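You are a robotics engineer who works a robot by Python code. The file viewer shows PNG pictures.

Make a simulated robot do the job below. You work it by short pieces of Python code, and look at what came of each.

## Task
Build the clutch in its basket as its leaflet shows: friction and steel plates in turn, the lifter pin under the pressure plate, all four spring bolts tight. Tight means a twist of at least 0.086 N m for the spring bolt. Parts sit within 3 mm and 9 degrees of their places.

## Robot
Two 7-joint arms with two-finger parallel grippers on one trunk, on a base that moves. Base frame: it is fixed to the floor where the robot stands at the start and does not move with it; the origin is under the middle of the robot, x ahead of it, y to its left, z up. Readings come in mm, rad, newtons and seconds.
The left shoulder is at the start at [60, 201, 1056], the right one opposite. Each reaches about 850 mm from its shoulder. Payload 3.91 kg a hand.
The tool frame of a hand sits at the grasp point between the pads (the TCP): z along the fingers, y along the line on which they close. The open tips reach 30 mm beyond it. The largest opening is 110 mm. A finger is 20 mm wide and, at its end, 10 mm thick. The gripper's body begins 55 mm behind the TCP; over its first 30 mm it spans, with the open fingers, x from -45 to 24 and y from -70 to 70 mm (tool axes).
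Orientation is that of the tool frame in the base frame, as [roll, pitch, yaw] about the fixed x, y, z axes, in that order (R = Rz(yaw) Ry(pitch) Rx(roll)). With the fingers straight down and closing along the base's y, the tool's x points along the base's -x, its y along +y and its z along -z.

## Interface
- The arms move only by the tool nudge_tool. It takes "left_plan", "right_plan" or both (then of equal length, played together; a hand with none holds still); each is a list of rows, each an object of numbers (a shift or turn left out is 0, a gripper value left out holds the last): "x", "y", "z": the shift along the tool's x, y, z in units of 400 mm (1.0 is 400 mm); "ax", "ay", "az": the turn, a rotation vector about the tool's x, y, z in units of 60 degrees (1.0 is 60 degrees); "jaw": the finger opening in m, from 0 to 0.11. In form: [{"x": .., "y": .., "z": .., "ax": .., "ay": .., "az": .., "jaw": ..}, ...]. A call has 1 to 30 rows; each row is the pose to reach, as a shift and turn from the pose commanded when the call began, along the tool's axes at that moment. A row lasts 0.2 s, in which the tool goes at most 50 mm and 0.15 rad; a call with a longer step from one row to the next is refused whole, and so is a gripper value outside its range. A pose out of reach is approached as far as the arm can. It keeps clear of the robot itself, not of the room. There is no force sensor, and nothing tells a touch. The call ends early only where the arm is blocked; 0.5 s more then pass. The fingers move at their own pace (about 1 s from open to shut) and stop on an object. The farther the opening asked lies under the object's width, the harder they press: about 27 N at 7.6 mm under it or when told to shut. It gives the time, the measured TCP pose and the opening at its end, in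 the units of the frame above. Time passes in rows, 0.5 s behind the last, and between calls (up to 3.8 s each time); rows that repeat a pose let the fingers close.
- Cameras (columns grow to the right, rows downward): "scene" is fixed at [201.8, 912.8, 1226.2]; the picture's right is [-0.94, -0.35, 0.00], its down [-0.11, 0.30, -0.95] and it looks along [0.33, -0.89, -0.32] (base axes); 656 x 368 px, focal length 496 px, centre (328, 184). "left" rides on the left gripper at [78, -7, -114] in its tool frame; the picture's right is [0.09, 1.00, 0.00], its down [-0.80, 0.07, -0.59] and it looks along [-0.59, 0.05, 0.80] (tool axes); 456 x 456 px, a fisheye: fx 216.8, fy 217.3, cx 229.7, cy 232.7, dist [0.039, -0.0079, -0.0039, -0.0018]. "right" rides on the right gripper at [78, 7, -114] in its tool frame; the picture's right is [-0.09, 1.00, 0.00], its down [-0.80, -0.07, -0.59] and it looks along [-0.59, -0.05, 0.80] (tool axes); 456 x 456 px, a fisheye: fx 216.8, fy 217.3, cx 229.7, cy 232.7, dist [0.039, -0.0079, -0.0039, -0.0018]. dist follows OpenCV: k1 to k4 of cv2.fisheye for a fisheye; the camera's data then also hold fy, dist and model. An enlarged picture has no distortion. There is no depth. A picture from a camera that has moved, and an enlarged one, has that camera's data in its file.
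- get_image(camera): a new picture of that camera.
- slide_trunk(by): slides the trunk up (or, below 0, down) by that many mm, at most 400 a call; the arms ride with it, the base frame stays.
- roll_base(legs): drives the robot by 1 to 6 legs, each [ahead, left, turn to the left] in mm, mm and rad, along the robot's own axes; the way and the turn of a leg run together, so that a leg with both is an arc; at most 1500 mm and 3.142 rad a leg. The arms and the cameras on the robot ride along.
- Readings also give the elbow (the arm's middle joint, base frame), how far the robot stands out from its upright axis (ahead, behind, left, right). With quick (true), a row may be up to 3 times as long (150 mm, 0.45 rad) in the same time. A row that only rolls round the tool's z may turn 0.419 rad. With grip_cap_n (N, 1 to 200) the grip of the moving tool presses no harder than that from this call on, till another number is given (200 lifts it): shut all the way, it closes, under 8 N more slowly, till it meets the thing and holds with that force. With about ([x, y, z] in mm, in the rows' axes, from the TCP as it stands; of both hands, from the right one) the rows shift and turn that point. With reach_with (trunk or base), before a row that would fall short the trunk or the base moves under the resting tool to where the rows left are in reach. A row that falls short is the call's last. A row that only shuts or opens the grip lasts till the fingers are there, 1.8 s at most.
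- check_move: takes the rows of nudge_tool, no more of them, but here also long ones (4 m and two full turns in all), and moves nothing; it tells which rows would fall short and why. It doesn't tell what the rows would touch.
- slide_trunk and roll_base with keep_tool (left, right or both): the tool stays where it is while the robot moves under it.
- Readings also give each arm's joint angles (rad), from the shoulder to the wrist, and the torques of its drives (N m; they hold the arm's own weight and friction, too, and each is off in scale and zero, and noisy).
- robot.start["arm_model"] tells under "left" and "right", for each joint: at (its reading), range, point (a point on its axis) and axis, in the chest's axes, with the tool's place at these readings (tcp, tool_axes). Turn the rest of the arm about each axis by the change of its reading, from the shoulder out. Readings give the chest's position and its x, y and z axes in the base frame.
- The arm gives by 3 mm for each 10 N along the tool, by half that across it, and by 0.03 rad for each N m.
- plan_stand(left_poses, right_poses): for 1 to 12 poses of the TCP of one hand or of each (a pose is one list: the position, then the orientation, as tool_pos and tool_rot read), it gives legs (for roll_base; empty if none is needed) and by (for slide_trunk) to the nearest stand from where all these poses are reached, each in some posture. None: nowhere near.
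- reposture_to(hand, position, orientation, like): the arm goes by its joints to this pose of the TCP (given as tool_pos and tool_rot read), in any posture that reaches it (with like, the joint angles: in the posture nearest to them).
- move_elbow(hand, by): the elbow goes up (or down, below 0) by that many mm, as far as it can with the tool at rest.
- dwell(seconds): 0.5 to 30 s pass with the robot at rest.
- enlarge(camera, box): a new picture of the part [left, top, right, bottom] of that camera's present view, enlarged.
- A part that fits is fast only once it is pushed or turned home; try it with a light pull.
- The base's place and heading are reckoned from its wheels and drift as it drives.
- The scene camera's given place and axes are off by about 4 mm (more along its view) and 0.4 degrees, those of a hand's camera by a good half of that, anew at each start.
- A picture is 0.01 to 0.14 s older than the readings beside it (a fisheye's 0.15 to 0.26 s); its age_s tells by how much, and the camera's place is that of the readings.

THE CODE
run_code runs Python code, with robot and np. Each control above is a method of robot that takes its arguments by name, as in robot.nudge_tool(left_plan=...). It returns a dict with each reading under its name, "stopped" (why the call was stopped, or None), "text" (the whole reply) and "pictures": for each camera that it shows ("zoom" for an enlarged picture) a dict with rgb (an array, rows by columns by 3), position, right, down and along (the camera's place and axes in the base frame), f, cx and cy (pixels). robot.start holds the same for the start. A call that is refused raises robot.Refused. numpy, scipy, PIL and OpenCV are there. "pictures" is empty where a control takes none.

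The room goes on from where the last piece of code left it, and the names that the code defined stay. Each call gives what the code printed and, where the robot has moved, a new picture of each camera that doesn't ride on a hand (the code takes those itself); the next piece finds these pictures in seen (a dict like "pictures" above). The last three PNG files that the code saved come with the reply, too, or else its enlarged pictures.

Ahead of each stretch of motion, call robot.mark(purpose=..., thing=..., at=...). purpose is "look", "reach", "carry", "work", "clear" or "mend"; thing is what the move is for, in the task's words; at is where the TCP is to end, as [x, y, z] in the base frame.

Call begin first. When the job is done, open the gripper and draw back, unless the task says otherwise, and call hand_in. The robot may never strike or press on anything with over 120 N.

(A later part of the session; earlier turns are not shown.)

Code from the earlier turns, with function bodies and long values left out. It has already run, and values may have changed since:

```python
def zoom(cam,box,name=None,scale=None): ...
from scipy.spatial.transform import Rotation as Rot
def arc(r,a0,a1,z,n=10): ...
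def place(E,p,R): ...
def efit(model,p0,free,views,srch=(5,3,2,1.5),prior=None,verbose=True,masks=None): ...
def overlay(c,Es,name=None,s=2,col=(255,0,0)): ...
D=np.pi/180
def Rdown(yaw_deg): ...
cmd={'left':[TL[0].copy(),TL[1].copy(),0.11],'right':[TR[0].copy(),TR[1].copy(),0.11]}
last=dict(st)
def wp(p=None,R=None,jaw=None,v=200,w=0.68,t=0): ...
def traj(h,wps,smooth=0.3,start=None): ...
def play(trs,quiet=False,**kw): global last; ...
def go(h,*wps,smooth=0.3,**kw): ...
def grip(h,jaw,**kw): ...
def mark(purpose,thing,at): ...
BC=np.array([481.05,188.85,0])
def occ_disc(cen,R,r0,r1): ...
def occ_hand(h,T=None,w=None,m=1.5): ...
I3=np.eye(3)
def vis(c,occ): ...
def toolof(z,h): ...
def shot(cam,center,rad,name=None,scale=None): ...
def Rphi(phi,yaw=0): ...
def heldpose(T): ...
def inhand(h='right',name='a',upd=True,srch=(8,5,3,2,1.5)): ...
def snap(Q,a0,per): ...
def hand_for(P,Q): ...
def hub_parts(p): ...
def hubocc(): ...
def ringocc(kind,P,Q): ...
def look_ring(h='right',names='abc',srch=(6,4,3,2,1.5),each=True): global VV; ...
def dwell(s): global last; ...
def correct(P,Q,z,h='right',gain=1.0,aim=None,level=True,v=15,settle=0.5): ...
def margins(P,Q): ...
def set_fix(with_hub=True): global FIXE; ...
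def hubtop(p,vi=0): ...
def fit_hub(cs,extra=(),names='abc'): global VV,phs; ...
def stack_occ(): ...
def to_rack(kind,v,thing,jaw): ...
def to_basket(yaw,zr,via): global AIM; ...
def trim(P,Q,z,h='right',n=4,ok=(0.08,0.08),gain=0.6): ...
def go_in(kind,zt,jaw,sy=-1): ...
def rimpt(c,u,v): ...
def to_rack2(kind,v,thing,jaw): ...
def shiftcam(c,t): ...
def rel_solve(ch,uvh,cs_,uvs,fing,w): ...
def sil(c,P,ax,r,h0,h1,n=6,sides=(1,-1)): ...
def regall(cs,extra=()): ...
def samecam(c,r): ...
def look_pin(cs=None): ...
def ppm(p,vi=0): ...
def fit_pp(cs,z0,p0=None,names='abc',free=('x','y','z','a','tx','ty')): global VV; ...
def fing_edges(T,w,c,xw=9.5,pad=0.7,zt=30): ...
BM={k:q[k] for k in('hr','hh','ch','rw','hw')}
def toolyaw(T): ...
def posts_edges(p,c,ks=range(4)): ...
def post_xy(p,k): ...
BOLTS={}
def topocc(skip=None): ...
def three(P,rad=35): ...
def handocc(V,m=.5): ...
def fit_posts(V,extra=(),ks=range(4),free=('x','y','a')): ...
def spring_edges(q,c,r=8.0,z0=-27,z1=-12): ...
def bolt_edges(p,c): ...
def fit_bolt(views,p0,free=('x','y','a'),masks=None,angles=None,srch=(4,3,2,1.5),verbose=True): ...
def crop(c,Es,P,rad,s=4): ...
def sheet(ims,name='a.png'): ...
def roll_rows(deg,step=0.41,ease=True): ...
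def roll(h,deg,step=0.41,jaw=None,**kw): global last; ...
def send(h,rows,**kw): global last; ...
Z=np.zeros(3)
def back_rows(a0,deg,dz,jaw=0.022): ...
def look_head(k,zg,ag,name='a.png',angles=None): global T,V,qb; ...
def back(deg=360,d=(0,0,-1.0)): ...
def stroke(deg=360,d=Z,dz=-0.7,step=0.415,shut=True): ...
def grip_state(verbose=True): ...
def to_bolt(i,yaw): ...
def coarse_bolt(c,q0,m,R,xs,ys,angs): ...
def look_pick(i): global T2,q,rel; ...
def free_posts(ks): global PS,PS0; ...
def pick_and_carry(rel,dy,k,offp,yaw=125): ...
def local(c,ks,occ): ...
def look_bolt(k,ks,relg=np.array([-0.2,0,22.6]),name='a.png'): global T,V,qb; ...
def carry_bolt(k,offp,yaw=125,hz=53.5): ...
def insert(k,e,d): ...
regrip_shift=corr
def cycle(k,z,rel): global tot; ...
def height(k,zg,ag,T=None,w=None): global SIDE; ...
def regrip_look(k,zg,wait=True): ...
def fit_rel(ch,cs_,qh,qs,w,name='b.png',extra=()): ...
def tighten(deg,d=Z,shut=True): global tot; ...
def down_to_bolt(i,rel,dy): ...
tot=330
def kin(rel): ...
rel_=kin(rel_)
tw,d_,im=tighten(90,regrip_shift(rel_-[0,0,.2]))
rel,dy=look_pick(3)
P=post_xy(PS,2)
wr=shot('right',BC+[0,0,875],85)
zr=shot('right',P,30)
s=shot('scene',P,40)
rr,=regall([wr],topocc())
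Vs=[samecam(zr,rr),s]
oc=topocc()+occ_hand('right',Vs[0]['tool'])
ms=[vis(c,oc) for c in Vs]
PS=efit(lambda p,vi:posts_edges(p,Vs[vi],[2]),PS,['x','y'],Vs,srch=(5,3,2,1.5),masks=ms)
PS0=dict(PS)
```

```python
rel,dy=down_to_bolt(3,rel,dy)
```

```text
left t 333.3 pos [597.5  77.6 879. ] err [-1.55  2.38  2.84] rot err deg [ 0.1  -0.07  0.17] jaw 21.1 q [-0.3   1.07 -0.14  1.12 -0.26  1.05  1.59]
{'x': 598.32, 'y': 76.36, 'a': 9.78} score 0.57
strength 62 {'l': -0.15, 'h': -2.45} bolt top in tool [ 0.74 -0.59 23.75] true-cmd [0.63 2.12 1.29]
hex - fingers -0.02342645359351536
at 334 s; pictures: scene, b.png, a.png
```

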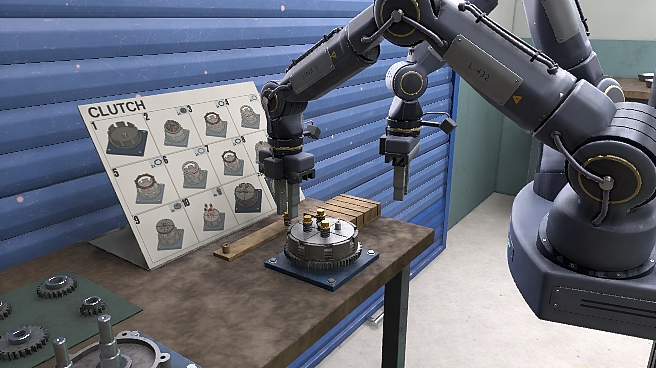

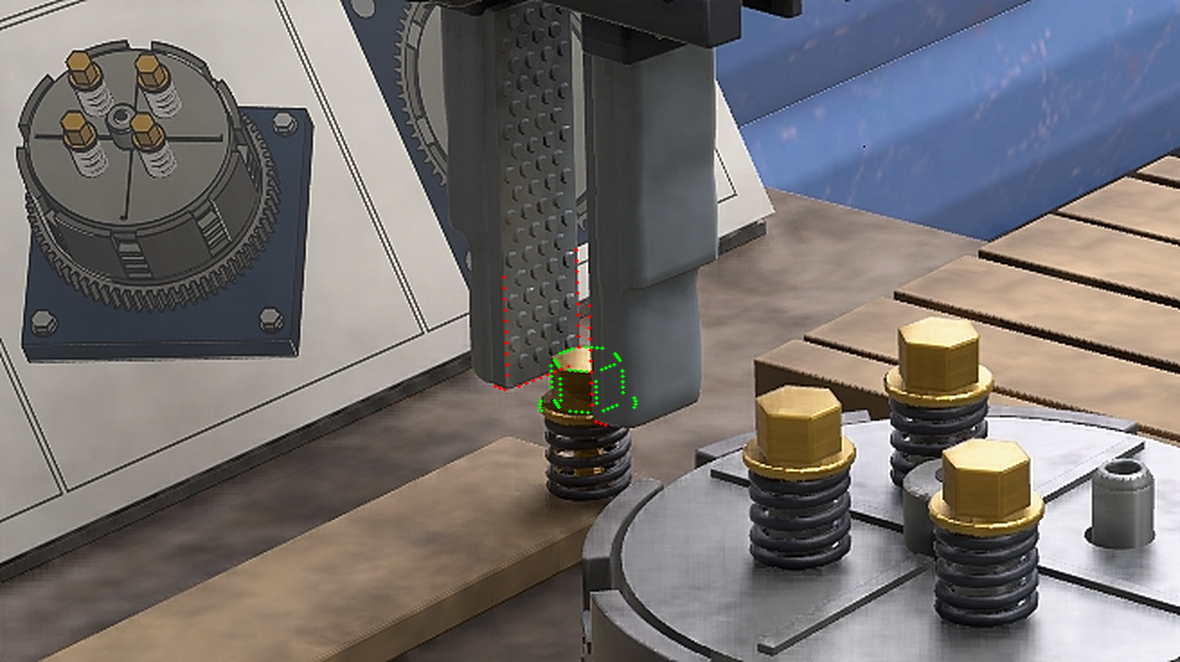

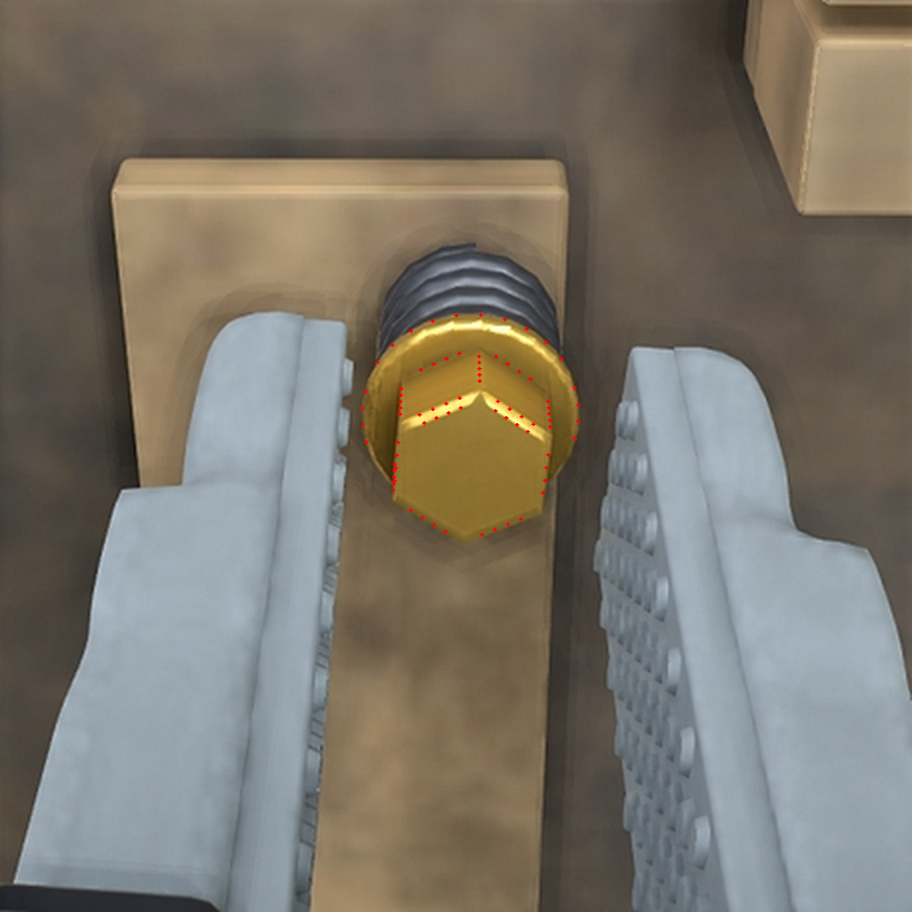

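```python
grip('left',0.0)
assert 10<last['left_grip_width']<11.6
p=cmd['left'][0]; y0=toolyaw((0,cmd['left'][1])); k=2
tp=post_xy(PS,k)+[0,0,54]-np.array([1.4,2.7,0.3])-Rdown(125)@[0.3,0,0]
mark('carry','spring bolt',tp+[0,0,-12])
go('left',wp(p+[0,0,20],v=60),wp(p+(tp-p)*[.3,.3,0]+[0,0,92],Rdown(y0+(125-y0)*.45),v=160),wp(tp+[0,0,22],Rdown(125),v=140),wp(tp,v=40),smooth=0.4)
dwell(0.6)
e1,e2=look_bolt(2,[2],np.array([0.3,0,24.4]))
```

```text
left t 334.6 pos [597.6  77.2 879. ] err [-1.45  1.98  2.84] rot err deg [0.14 0.05 0.17] jaw 10.9 q [-0.3   1.07 -0.14  1.12 -0.26  1.05  1.59]
left t 337.8 pos [456.  176.1 944.6] err [-0.32  2.84 -0.56] rot err deg [-0.2  -0.32 -0.46] jaw 10.9 q [-0.46  0.55 -0.41  1.8  -0.18  0.86  2.39]
{'x': 457.26, 'y': 174.94, 'z': 920.58, 'a': 126.12} score 0.54
true-cmd [ 1.13  1.71 -0.02] in tool [-0.14  0.17 24.56] bolt - post [-0.64 -0.77 29.12] tool z axis [   0.1    -0.19 -100.  ] yaw 124.98351225872497
spring - post [-1.03 -0.8 ] r 7.76
at 338 s; pictures: scene, a.png
```

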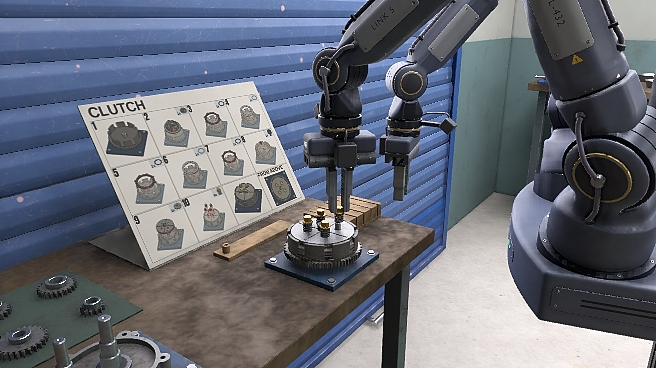

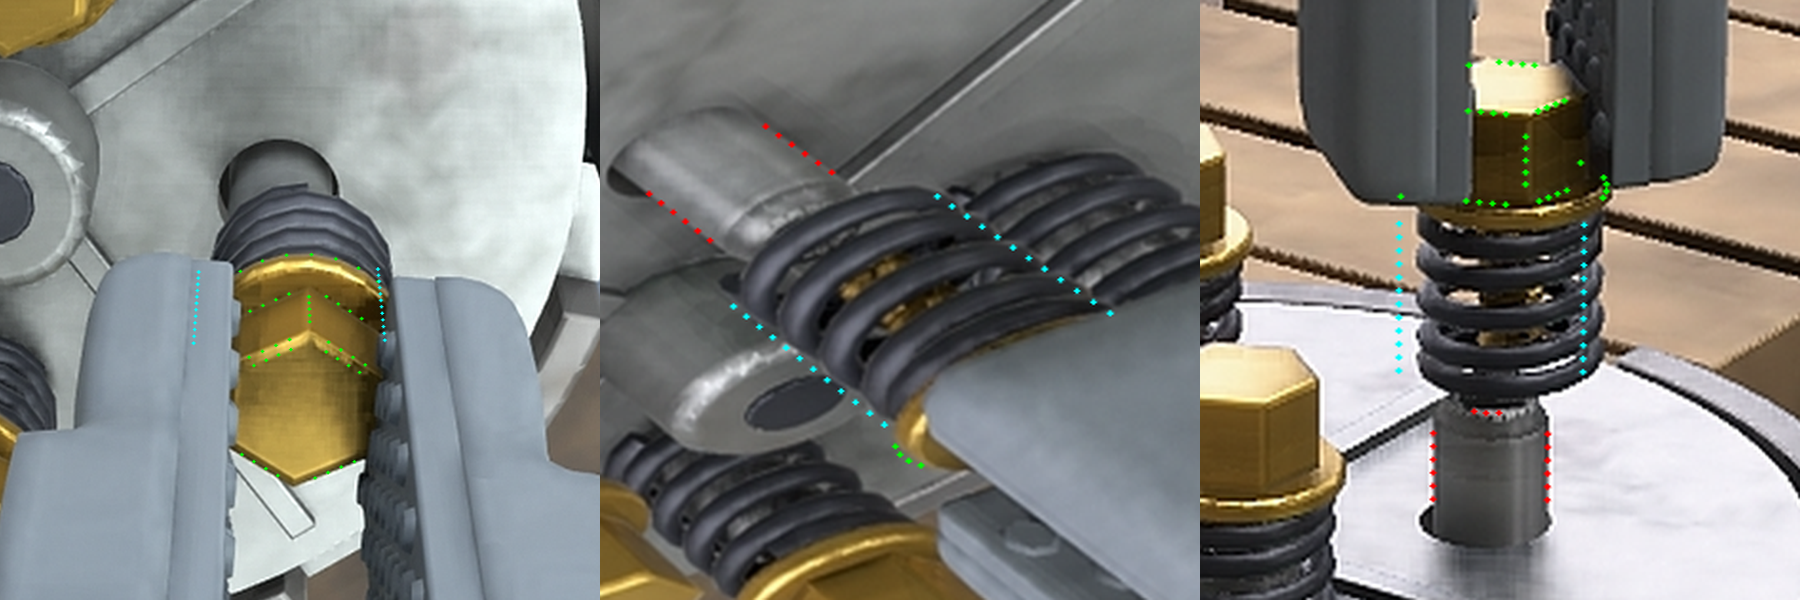

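```python
p=cmd['left'][0]+[0.8,0.45,-1.0]; p2=p+[0,0,-3.2]
mark('carry','spring bolt',p2+[0,0,-5.5])
go('left',wp(p,t=0.3),wp(p2,v=12),smooth=0.2); dwell(0.5)
e1,e2=look_bolt(2,[2],np.array([0.0,0,24.5]))
```

```text
left t 339.5 pos [456.8 176.8 941.5] err [-0.32  3.09  0.54] rot err deg [-0.1  -0.25 -0.06] jaw 10.9 q [-0.45  0.56 -0.41  1.8  -0.18  0.85  2.39]
{'x': 457.9, 'y': 176.26, 'z': 916.83, 'a': 125.47} score 0.53
true-cmd [0.92 2.51 0.45] in tool [-0.16  0.06 24.59] bolt - post [ 0.    0.55 25.37] tool z axis [  -0.01   -0.21 -100.  ] yaw 125.05905980108409
spring - post [-0.54  0.38] r 7.75
at 340 s; pictures: scene, a.png
```

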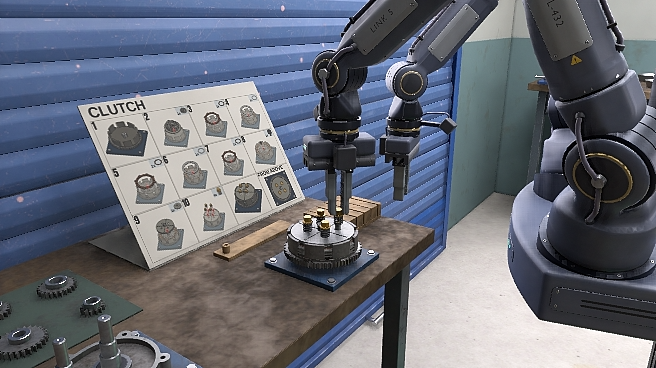

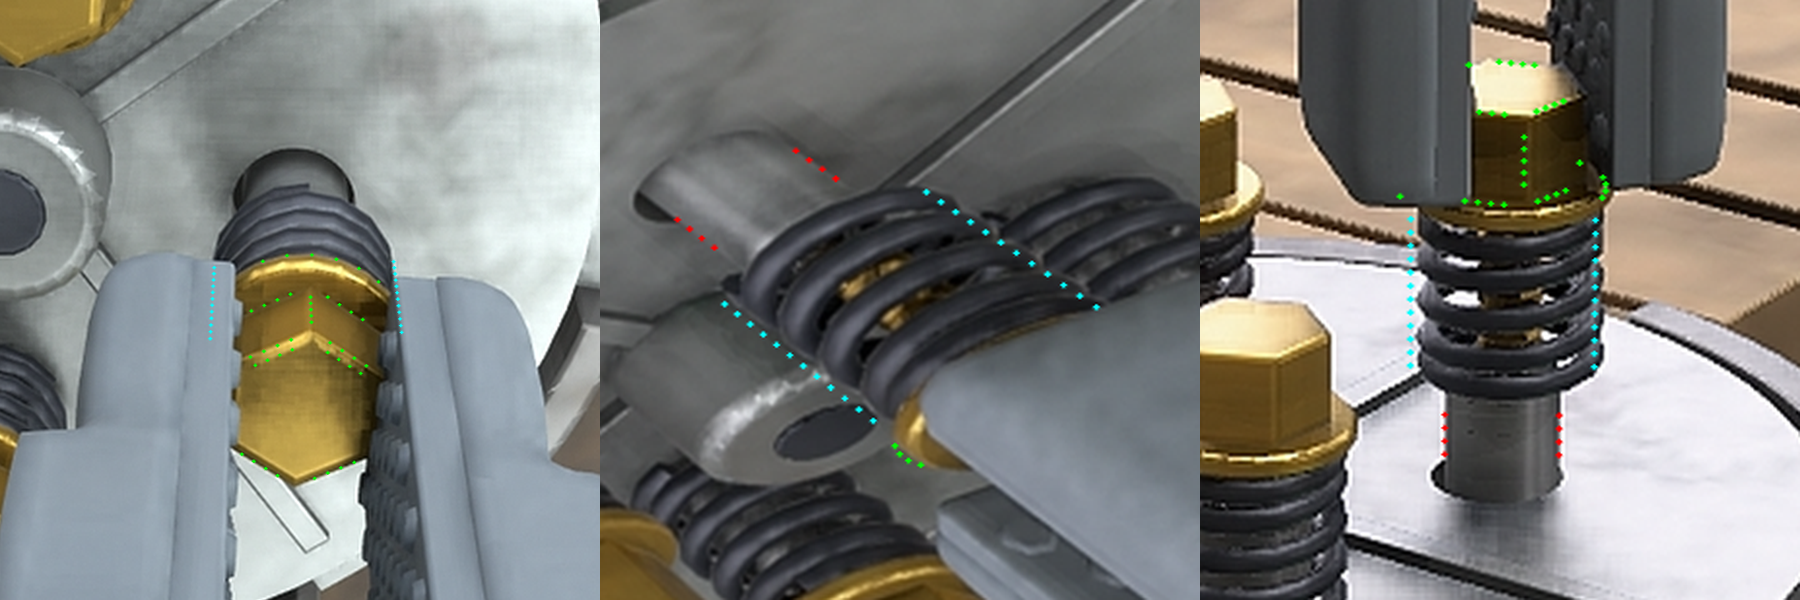

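```python
p=cmd['left'][0]+[0.5,-0.1,-1.0]; p2=p+[0,0,-(e1[2]-19.3)-2.0+1.0]
mark('carry','spring bolt',p2+[0,0,2.0])
go('left',wp(p,t=0.3),wp(p2,v=10),smooth=0.2); dwell(0.5)
z,im=height(2,911,125); print(last['left_joint torques'])
e1,e2=look_bolt(2,[2],np.array([0.0,0,24.5])); im.save('b.png')
```

```text
left t 341.6 pos [457.  175.7 936. ] err [-0.62  2.09  3.11] rot err deg [ 0.01 -0.31 -0.06] jaw 10.9 q [-0.45  0.58 -0.41  1.8  -0.17  0.84  2.39]
head top 910.70 side -0.30 strength 26 n 26
[-5.68, -5.94, 1.87, -3.72, 0.22, -0.61, -0.12]
{'x': 458.79, 'y': 175.34, 'z': 910.9, 'a': 125.26} score 0.56
true-cmd [1.31 1.63 2.39] in tool [-0.19  0.07 24.38] bolt - post [ 0.89 -0.37 19.44] tool z axis [   0.09   -0.08 -100.  ] yaw 125.11276539445427
spring - post [ 0.49 -0.68] r 7.96
at 342 s; pictures: scene, a.png, b.png
```

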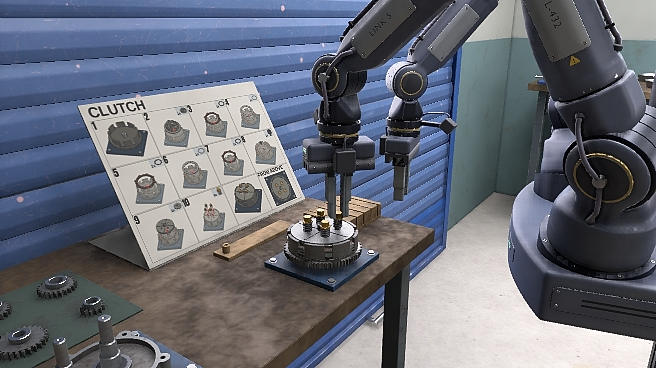

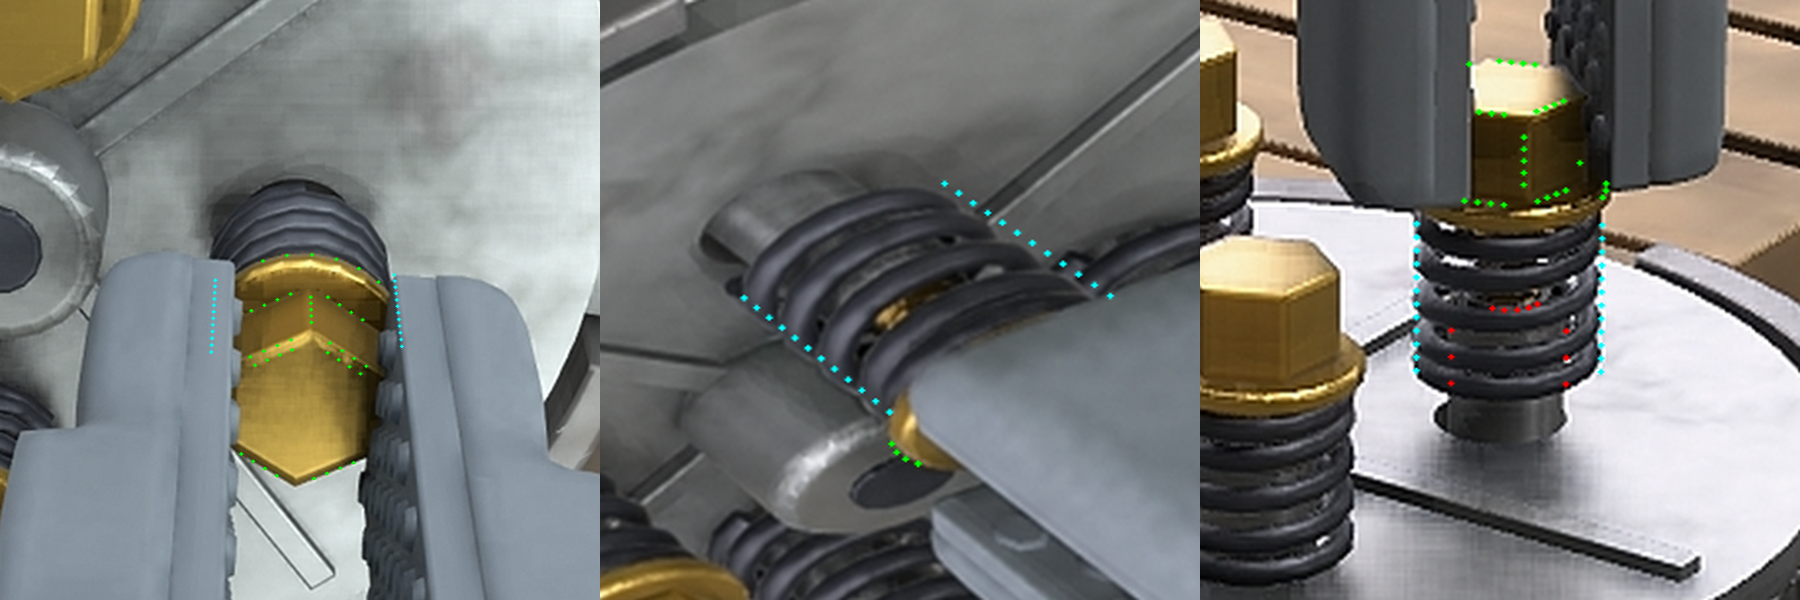

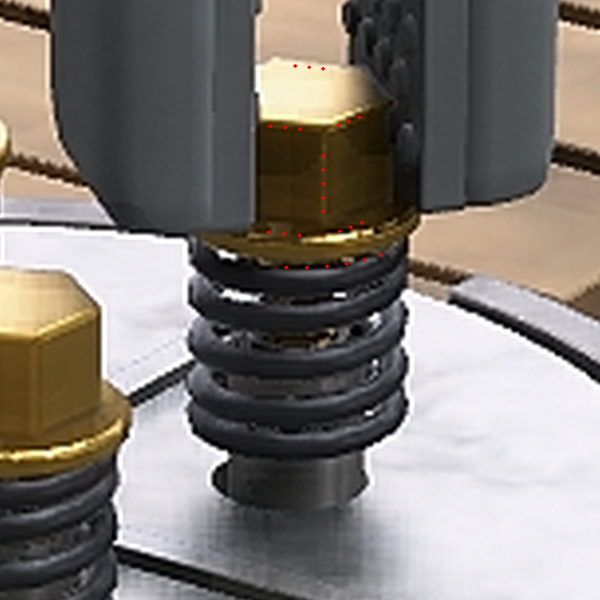

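```python
mark('work','spring bolt',cmd['left'][0]+[0,0,-1])
send('left',[(Z,a/D,0.0) for a in roll_rows(330,0.415)]); tot=330
back(360,(0,0,0.6))
z,d_,rel_,ims=regrip_look(2,910); sheet(ims,'b.png')
assert z<910.5 and abs(d_)<7 and np.hypot(*rel_[:2])<3 and 20.5<rel_[2]<25.5
z,rel_=cycle(2,911-tot/360,kin(rel_)); print(tot)
```

```text
t 345.5 err [-1.32  3.09  1.71] rot err [-0.21 -0.09 -0.21] jaw 10.9 q [ 0.45  0.69  0.8   1.8  -0.92  1.14 -2.79] tq [-5.17, -8.48, 4.85, -2.81, -0.27, 0.11, -0.11]
t 350.0 err [-2.52  1.59 -1.09] rot err [ 0.04 -0.27 -0.21] jaw 22.0 q [-0.54  0.61 -0.54  1.81 -0.07  0.82  2.83] tq [-5.43, -6.85, 1.23, -4.49, 0.03, 0.09, -0.14]
head top 909.50 side -0.15 strength 27 n 39
strength 83 {'l': 0.45, 'h': -0.35} bolt top in tool [-0.33  0.07 22.69] true-cmd [ 0.24  2.   -1.3 ]
hex - fingers 0.5
tip depth: picture 22.7, by count 22.9
t 354.9 err [-1.42  3.09  0.01] rot err [-0.21  0.04 -0.1 ] jaw 10.9 q [ 0.44  0.69  0.79  1.8  -0.92  1.13 -2.8 ] tq [-6.06, -9.5, 5.49, -3.62, -0.08, 0.08, -0.12]
t 359.0 err [-1.82  3.09  0.31] rot err [-0.38 -0.2   0.19] jaw 21.9 q [-0.55  0.61 -0.56  1.8  -0.04  0.82  2.81] tq [-5.93, -6.93, 1.06, -4.03, 0.0, -0.08, -0.16]
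head top 908.48 side -0.15 strength 28 n 39
strength 83 {'l': 0.45, 'h': -0.05} bolt top in tool [-0.16 -0.24 22.95] true-cmd [-0.03  1.85 -1.05]
hex - fingers 0.9
690
at 359 s; pictures: scene, b.png, a.png
```

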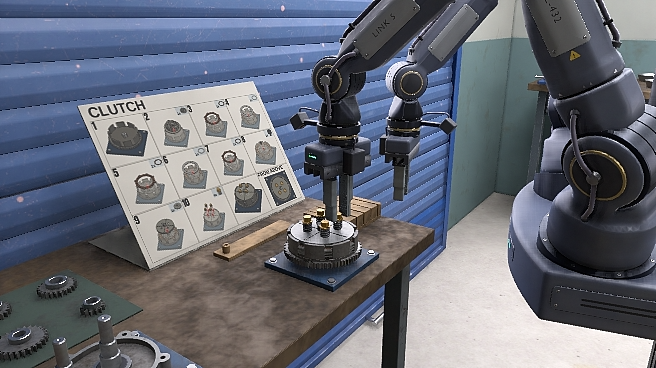

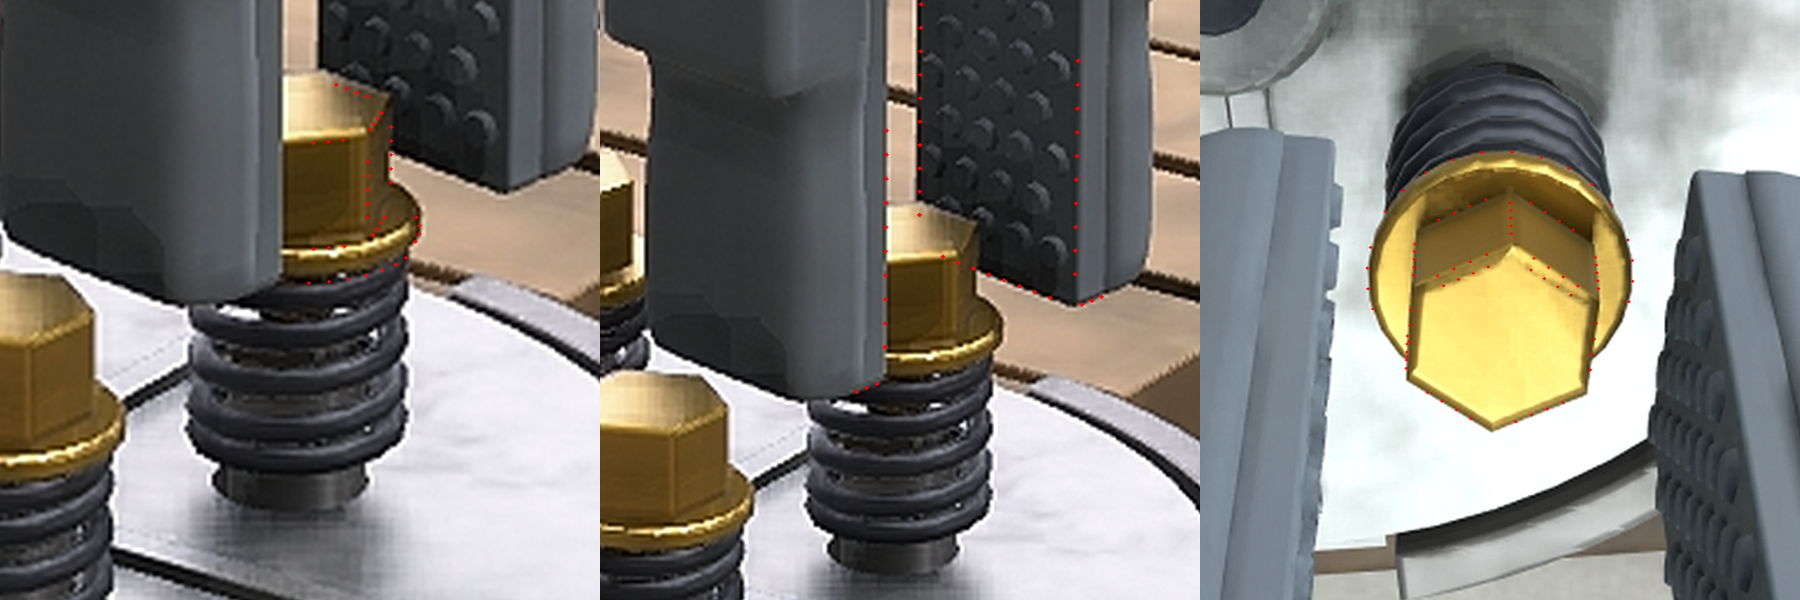

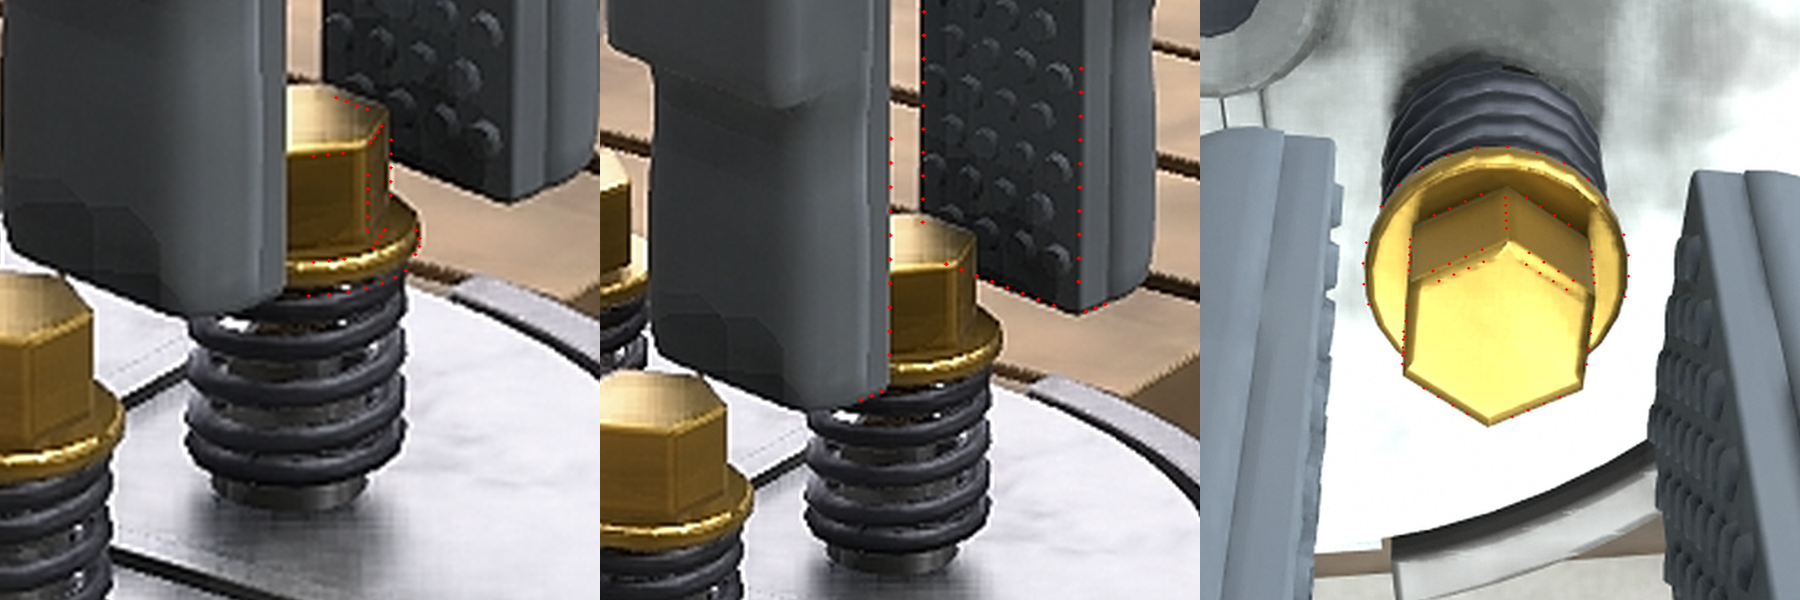

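```python
z,rel_=cycle(2,911-tot/360,kin(rel_)-[0,0,0.55])
z,rel_=cycle(2,911-tot/360,kin(rel_)-[0,0,0.3])
print(tot); rel_=kin(rel_)
```

```text
tip depth: picture 23.0, by count 22.9
t 364.1 err [-0.72  3.29 -0.29] rot err [-0.41 -0.12 -0.33] jaw 10.7 q [ 0.44  0.69  0.78  1.81 -0.92  1.13 -2.8 ] tq [-6.24, -9.22, 5.62, -3.29, -0.1, 0.4, -0.1]
t 368.4 err [0.68 2.19 0.01] rot err [-0.22 -0.4   0.02] jaw 21.8 q [-0.55  0.62 -0.56  1.8  -0.04  0.82  2.81] tq [-5.99, -7.52, 0.9, -3.85, -0.14, -0.05, -0.16]
head top 907.38 side 0.45 strength 27 n 39
strength 79 {'l': 0.45, 'h': 0.85} bolt top in tool [-2.37  0.45 23.72] true-cmd [ 1.6   1.32 -0.97]
hex - fingers 0.2
tip depth: picture 23.7, by count 23.5
t 373.1 err [ 1.08  1.43 -0.49] rot err [-0.01 -0.63 -0.27] jaw 11.1 q [ 0.43  0.68  0.77  1.81 -0.92  1.11 -2.79] tq [-6.04, -8.76, 5.25, -1.32, 0.75, 0.91, -0.16]
t 377.4 err [-1.62  3.43 -0.49] rot err [-0.31 -0.17  0.08] jaw 22.0 q [-0.55  0.61 -0.57  1.81 -0.04  0.81  2.81] tq [-6.49, -6.68, 0.38, -3.78, 0.02, -0.01, -0.1]
head top 906.38 side 0.60 strength 25 n 36
strength 81 {'l': 0.3, 'h': 0.85} bolt top in tool [ 0.9  -0.11 23.75] true-cmd [-0.17  1.87 -0.96]
hex - fingers 0.9
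1410
tip depth: picture 23.8, by count 23.5
at 378 s; pictures: scene, a.png
```

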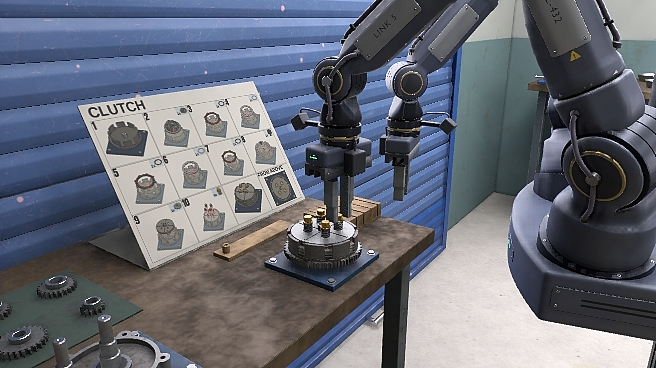

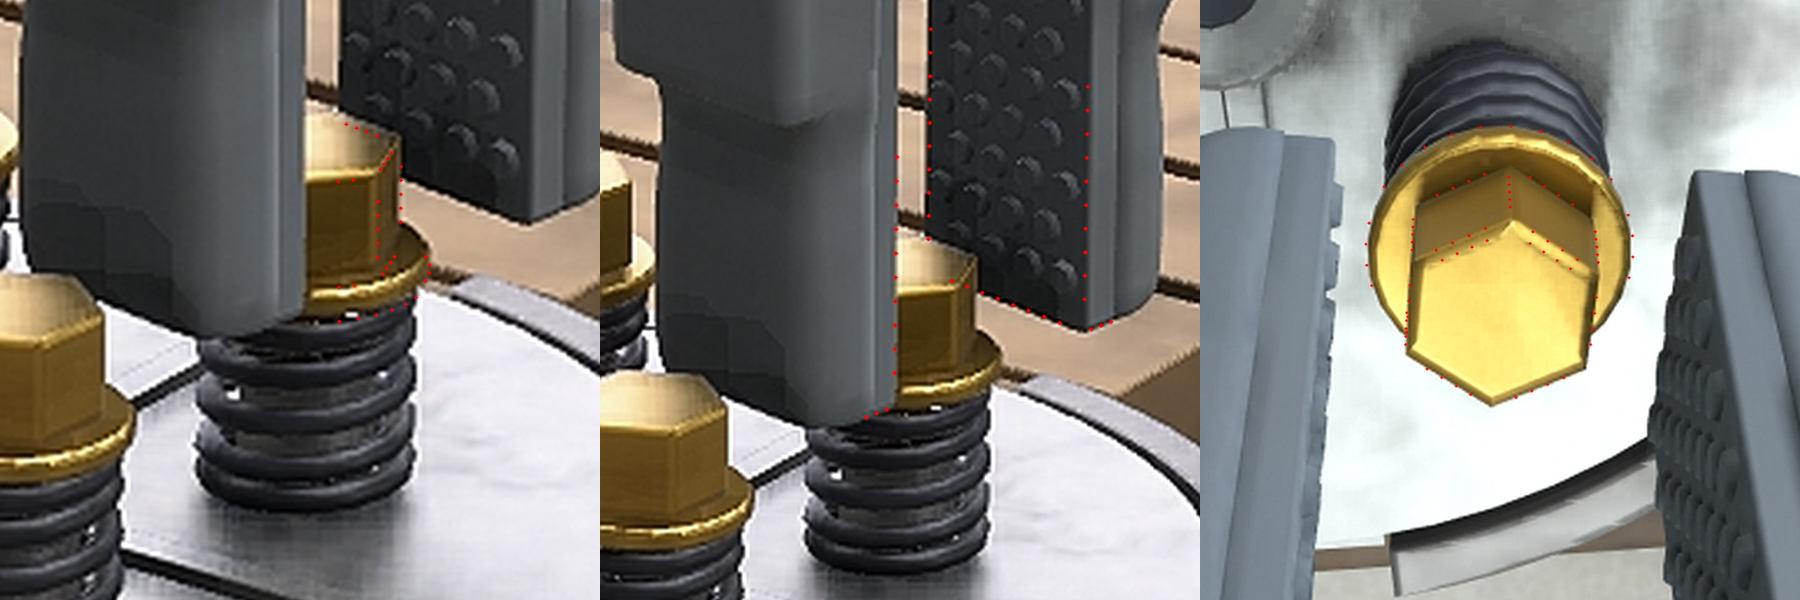

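```python
mark('work','spring bolt',cmd['left'][0])
tw,d_,im=tighten(90,regrip_shift(rel_-[0,0,.5])); im.save('c.png')
```

```text
t 381.1 err [ 0.57  2.3  -0.29] rot err [-0.36 -0.37  0.12] jaw 11.2 q [-0.28  0.55 -0.2   1.81 -0.32  0.84  1.46] tq [-7.31, -7.89, 2.79, -3.34, -0.08, 0.71, -0.43]
total 1500 twist over idle 0.30 jaw 11.2
hex - fingers 3.5 deg (coarse 0) in tool [ 0.98 -0.06 22.6 ]
at 381 s; pictures: scene, c.png
```

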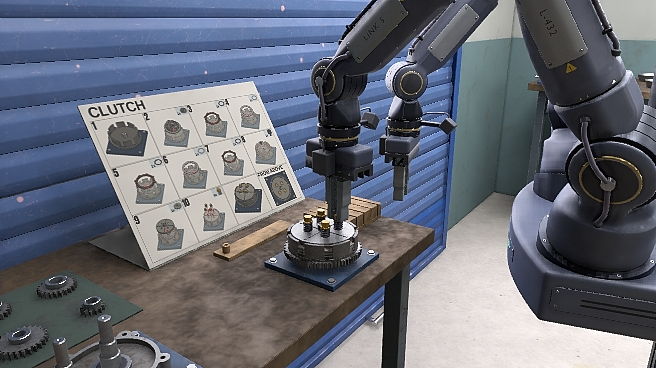

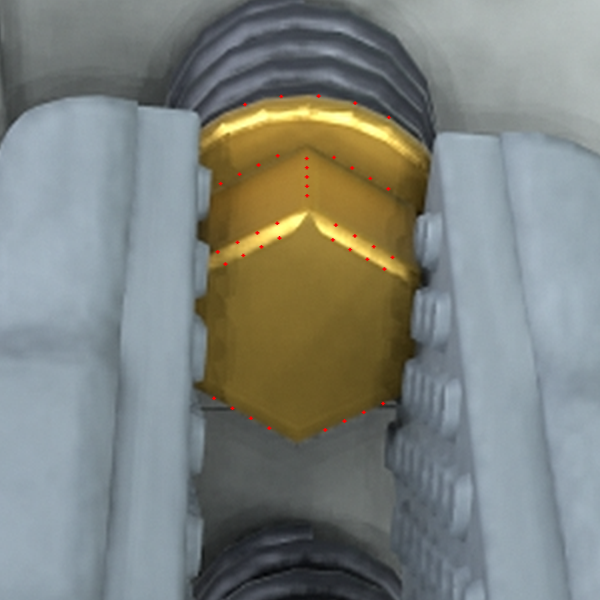

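```python
p=cmd['left'][0]; R=cmd['left'][1]; end=p+[-55,15,85]
mark('clear','spring bolt',end)
play({'left':[(p,R,0.024)]+traj('left',[wp(p+[0,0,22],v=70),wp(end,jaw=0.05,v=140)],0.3,start=(p,R,0.024))})
dwell(0.6)
cen=np.array([PS['x'],PS['y'],880.])
cl=shot('left',cen,85,'a.png'); cr=shot('right',cen,85,'b.png'); cs=shot('scene',cen,100,'c.png')
```

```text
left t 384.3 pos [ 401.5  192.9 1015.6] err [-0.23  4.1  -0.49] rot err deg [-0.22 -0.19 -0.11] jaw 50.0 q [-0.36  0.26 -0.2   1.9  -0.33  1.06  1.47]
at 385 s; pictures: scene, a.png, b.png, c.png
```

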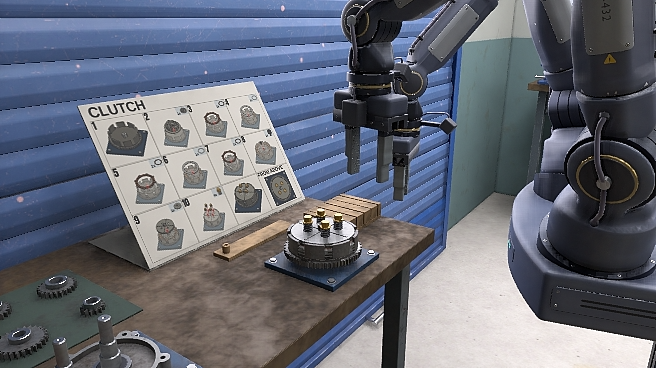

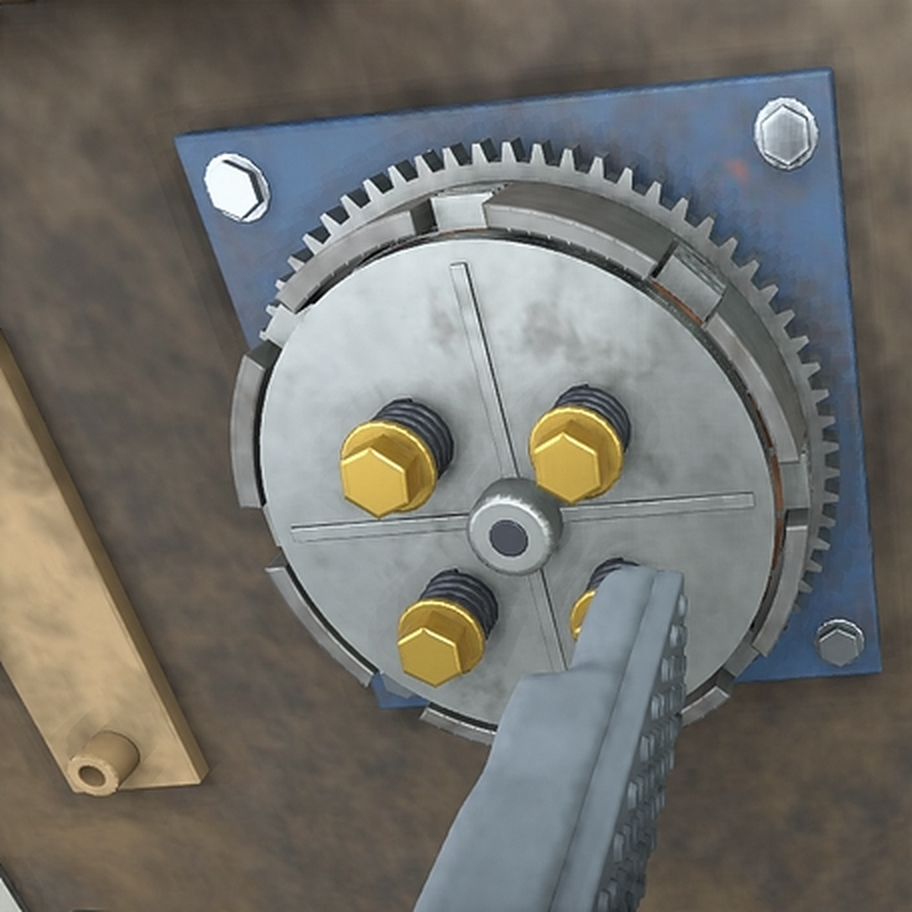

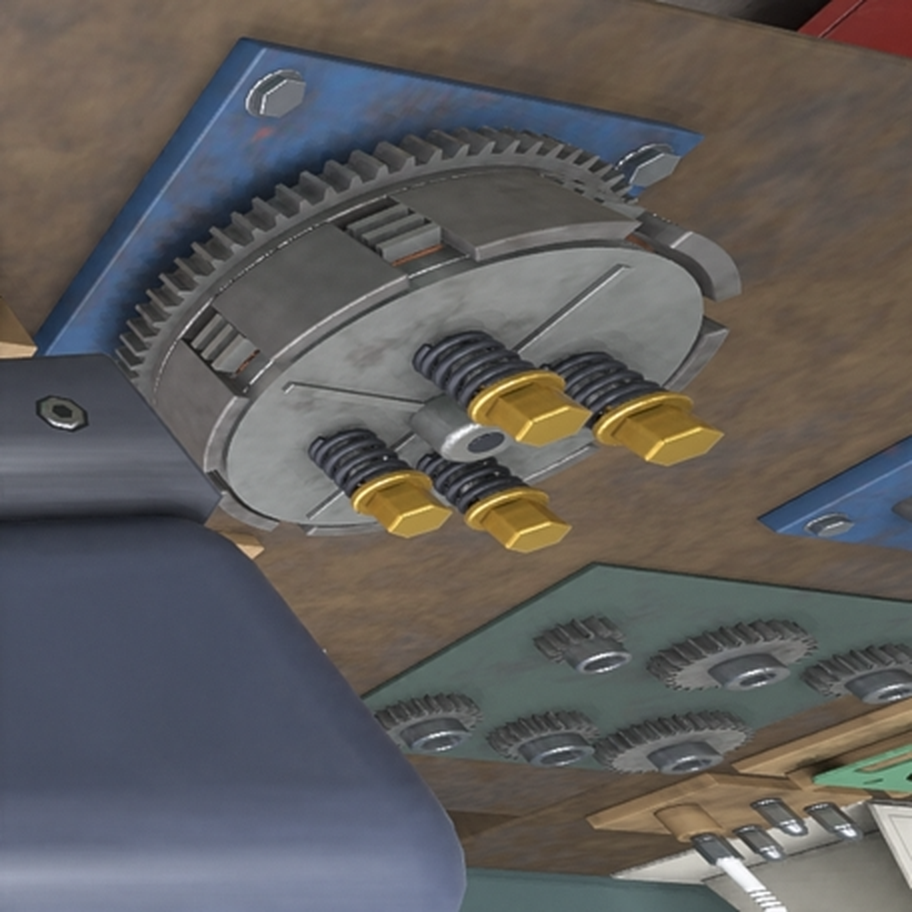

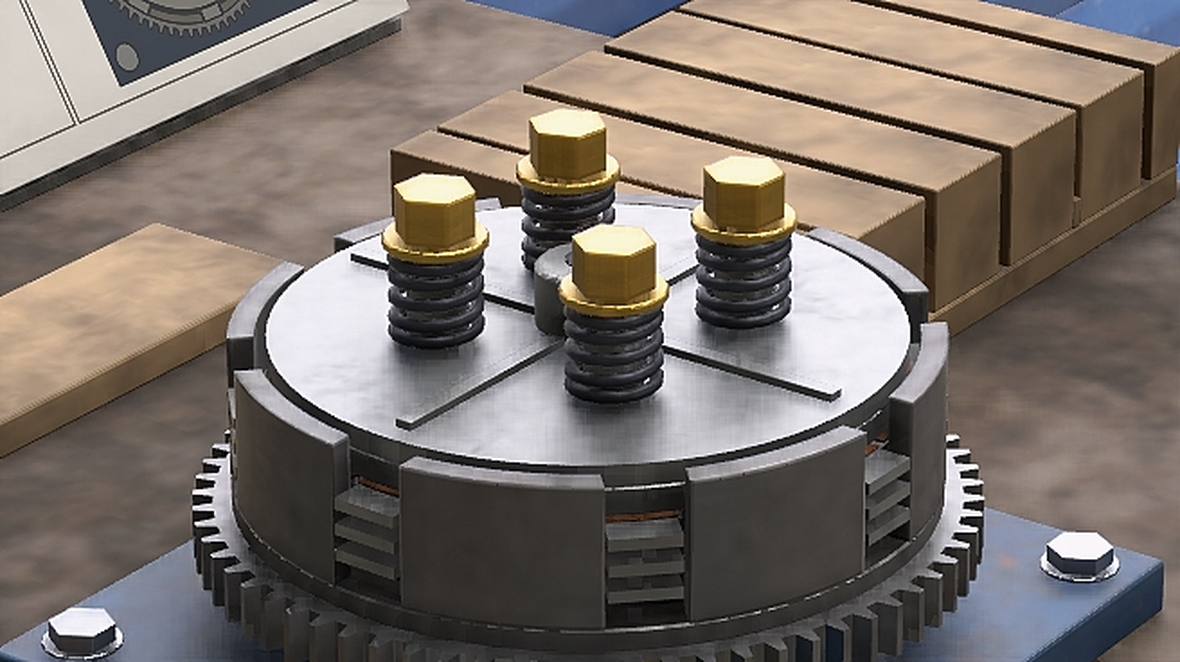

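```python
BOLTS[2]=post_xy(PS0,2)*[1,1,0]+[0,0,906.8]
Vs=regall([cl,cr,cs],topocc()); oh=handocc(Vs)
ms=[vis(c,oh+topocc()[2:]+[occ_disc(BC+[0,0,879.4],I3,56,60.5)]) for c in Vs]
rim=lambda p,vi=0: place(arc(54.22,0,2*np.pi,0,120),[p['x'],p['y'],p['z']],Rot.from_rotvec([p['tx']*D,p['ty']*D,0]).as_matrix())
pf=efit(rim,dict(x=PS['x'],y=PS['y'],z=880,tx=0,ty=0),['x','y','z','tx','ty'],Vs,srch=(4,3,2,1.5),masks=ms)
print('plate centre - basket centre',np.array([pf['x'],pf['y']])-BC[:2])
Es=[]
for k in range(4):
    P=post_xy(PS,k); m=[vis(c,oh+topocc(k)) for c in Vs]
    b=fit_bolt(Vs,dict(BM,x=P[0],y=P[1],z=906.8,a=8,rw=8.85),free=('x','y','z','a'),masks=m,srch=(3,2,1.5)); Es.append(bolt_edges(b,Vs[2]))
    print(k,'radius',np.hypot(b['x']-BC[0],b['y']-BC[1]))
overlay(Vs[2],[np.concatenate(Es),rim(pf)],'a.png',1.8)
z=zoom('scene',[0,60,460,318],'b.png',1.8)
```

```text
{'x': 480.99, 'y': 188.33, 'z': 879.97, 'tx': -0.02, 'ty': -0.03} n 249 med 0.25
plate centre - basket centre [-0.06 -0.52]
{'x': 503.28, 'y': 201.33, 'z': 907.19, 'a': 8.18} score 0.58
0 radius 25.494553110505517
{'x': 467.56, 'y': 210.94, 'z': 907.16, 'a': 8.26} score 0.54
1 radius 25.885513865256012
{'x': 457.73, 'y': 175.58, 'z': 907.17, 'a': 7.62} score 0.55
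2 radius 26.830278452997323
{'x': 493.02, 'y': 165.79, 'z': 907.15, 'a': 5.28} score 0.65
3 radius 25.98494944465035
at 385 s; pictures: a.png, b.png
```

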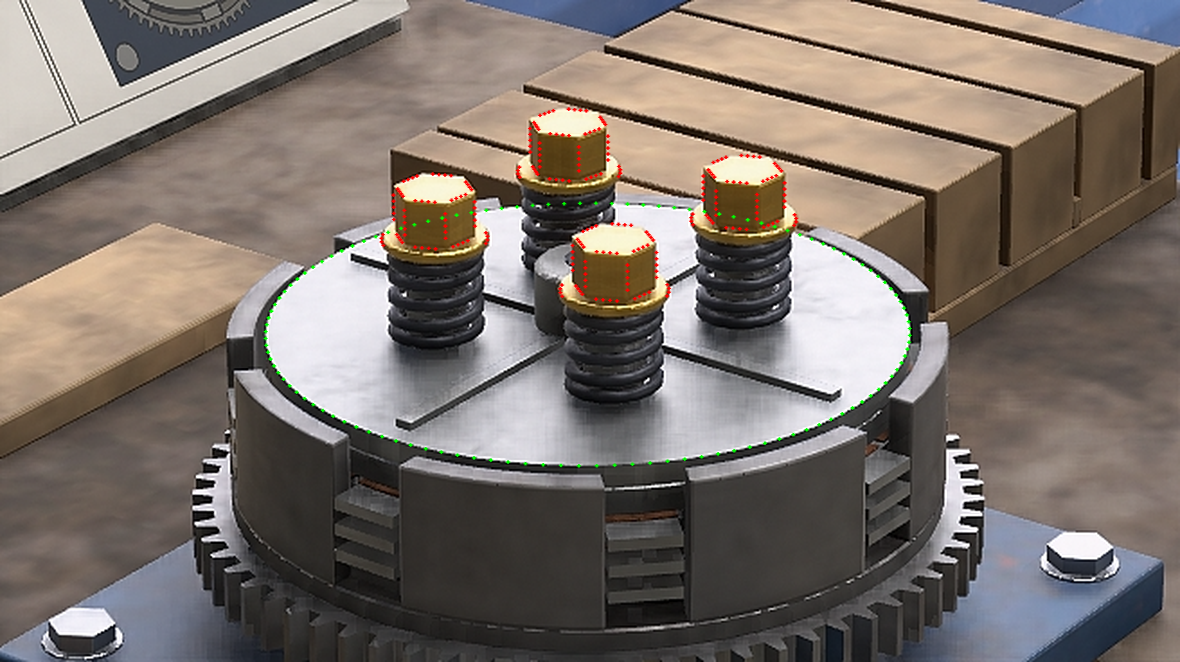

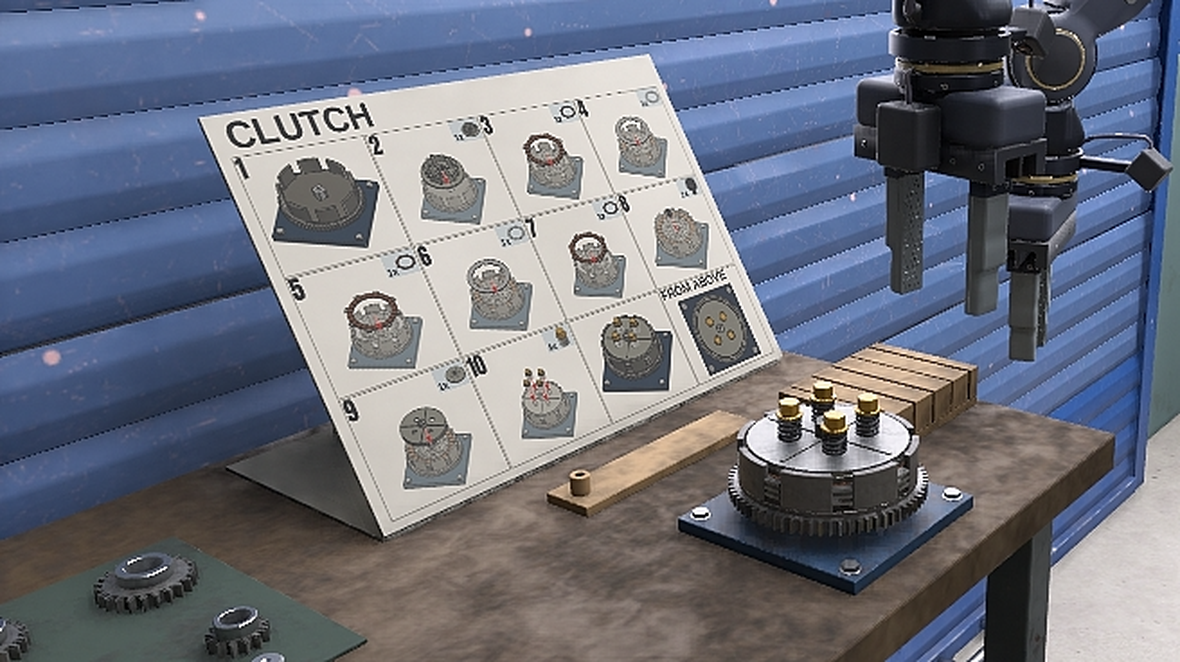

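Request:
hand_in()

```text
Handed in.
```

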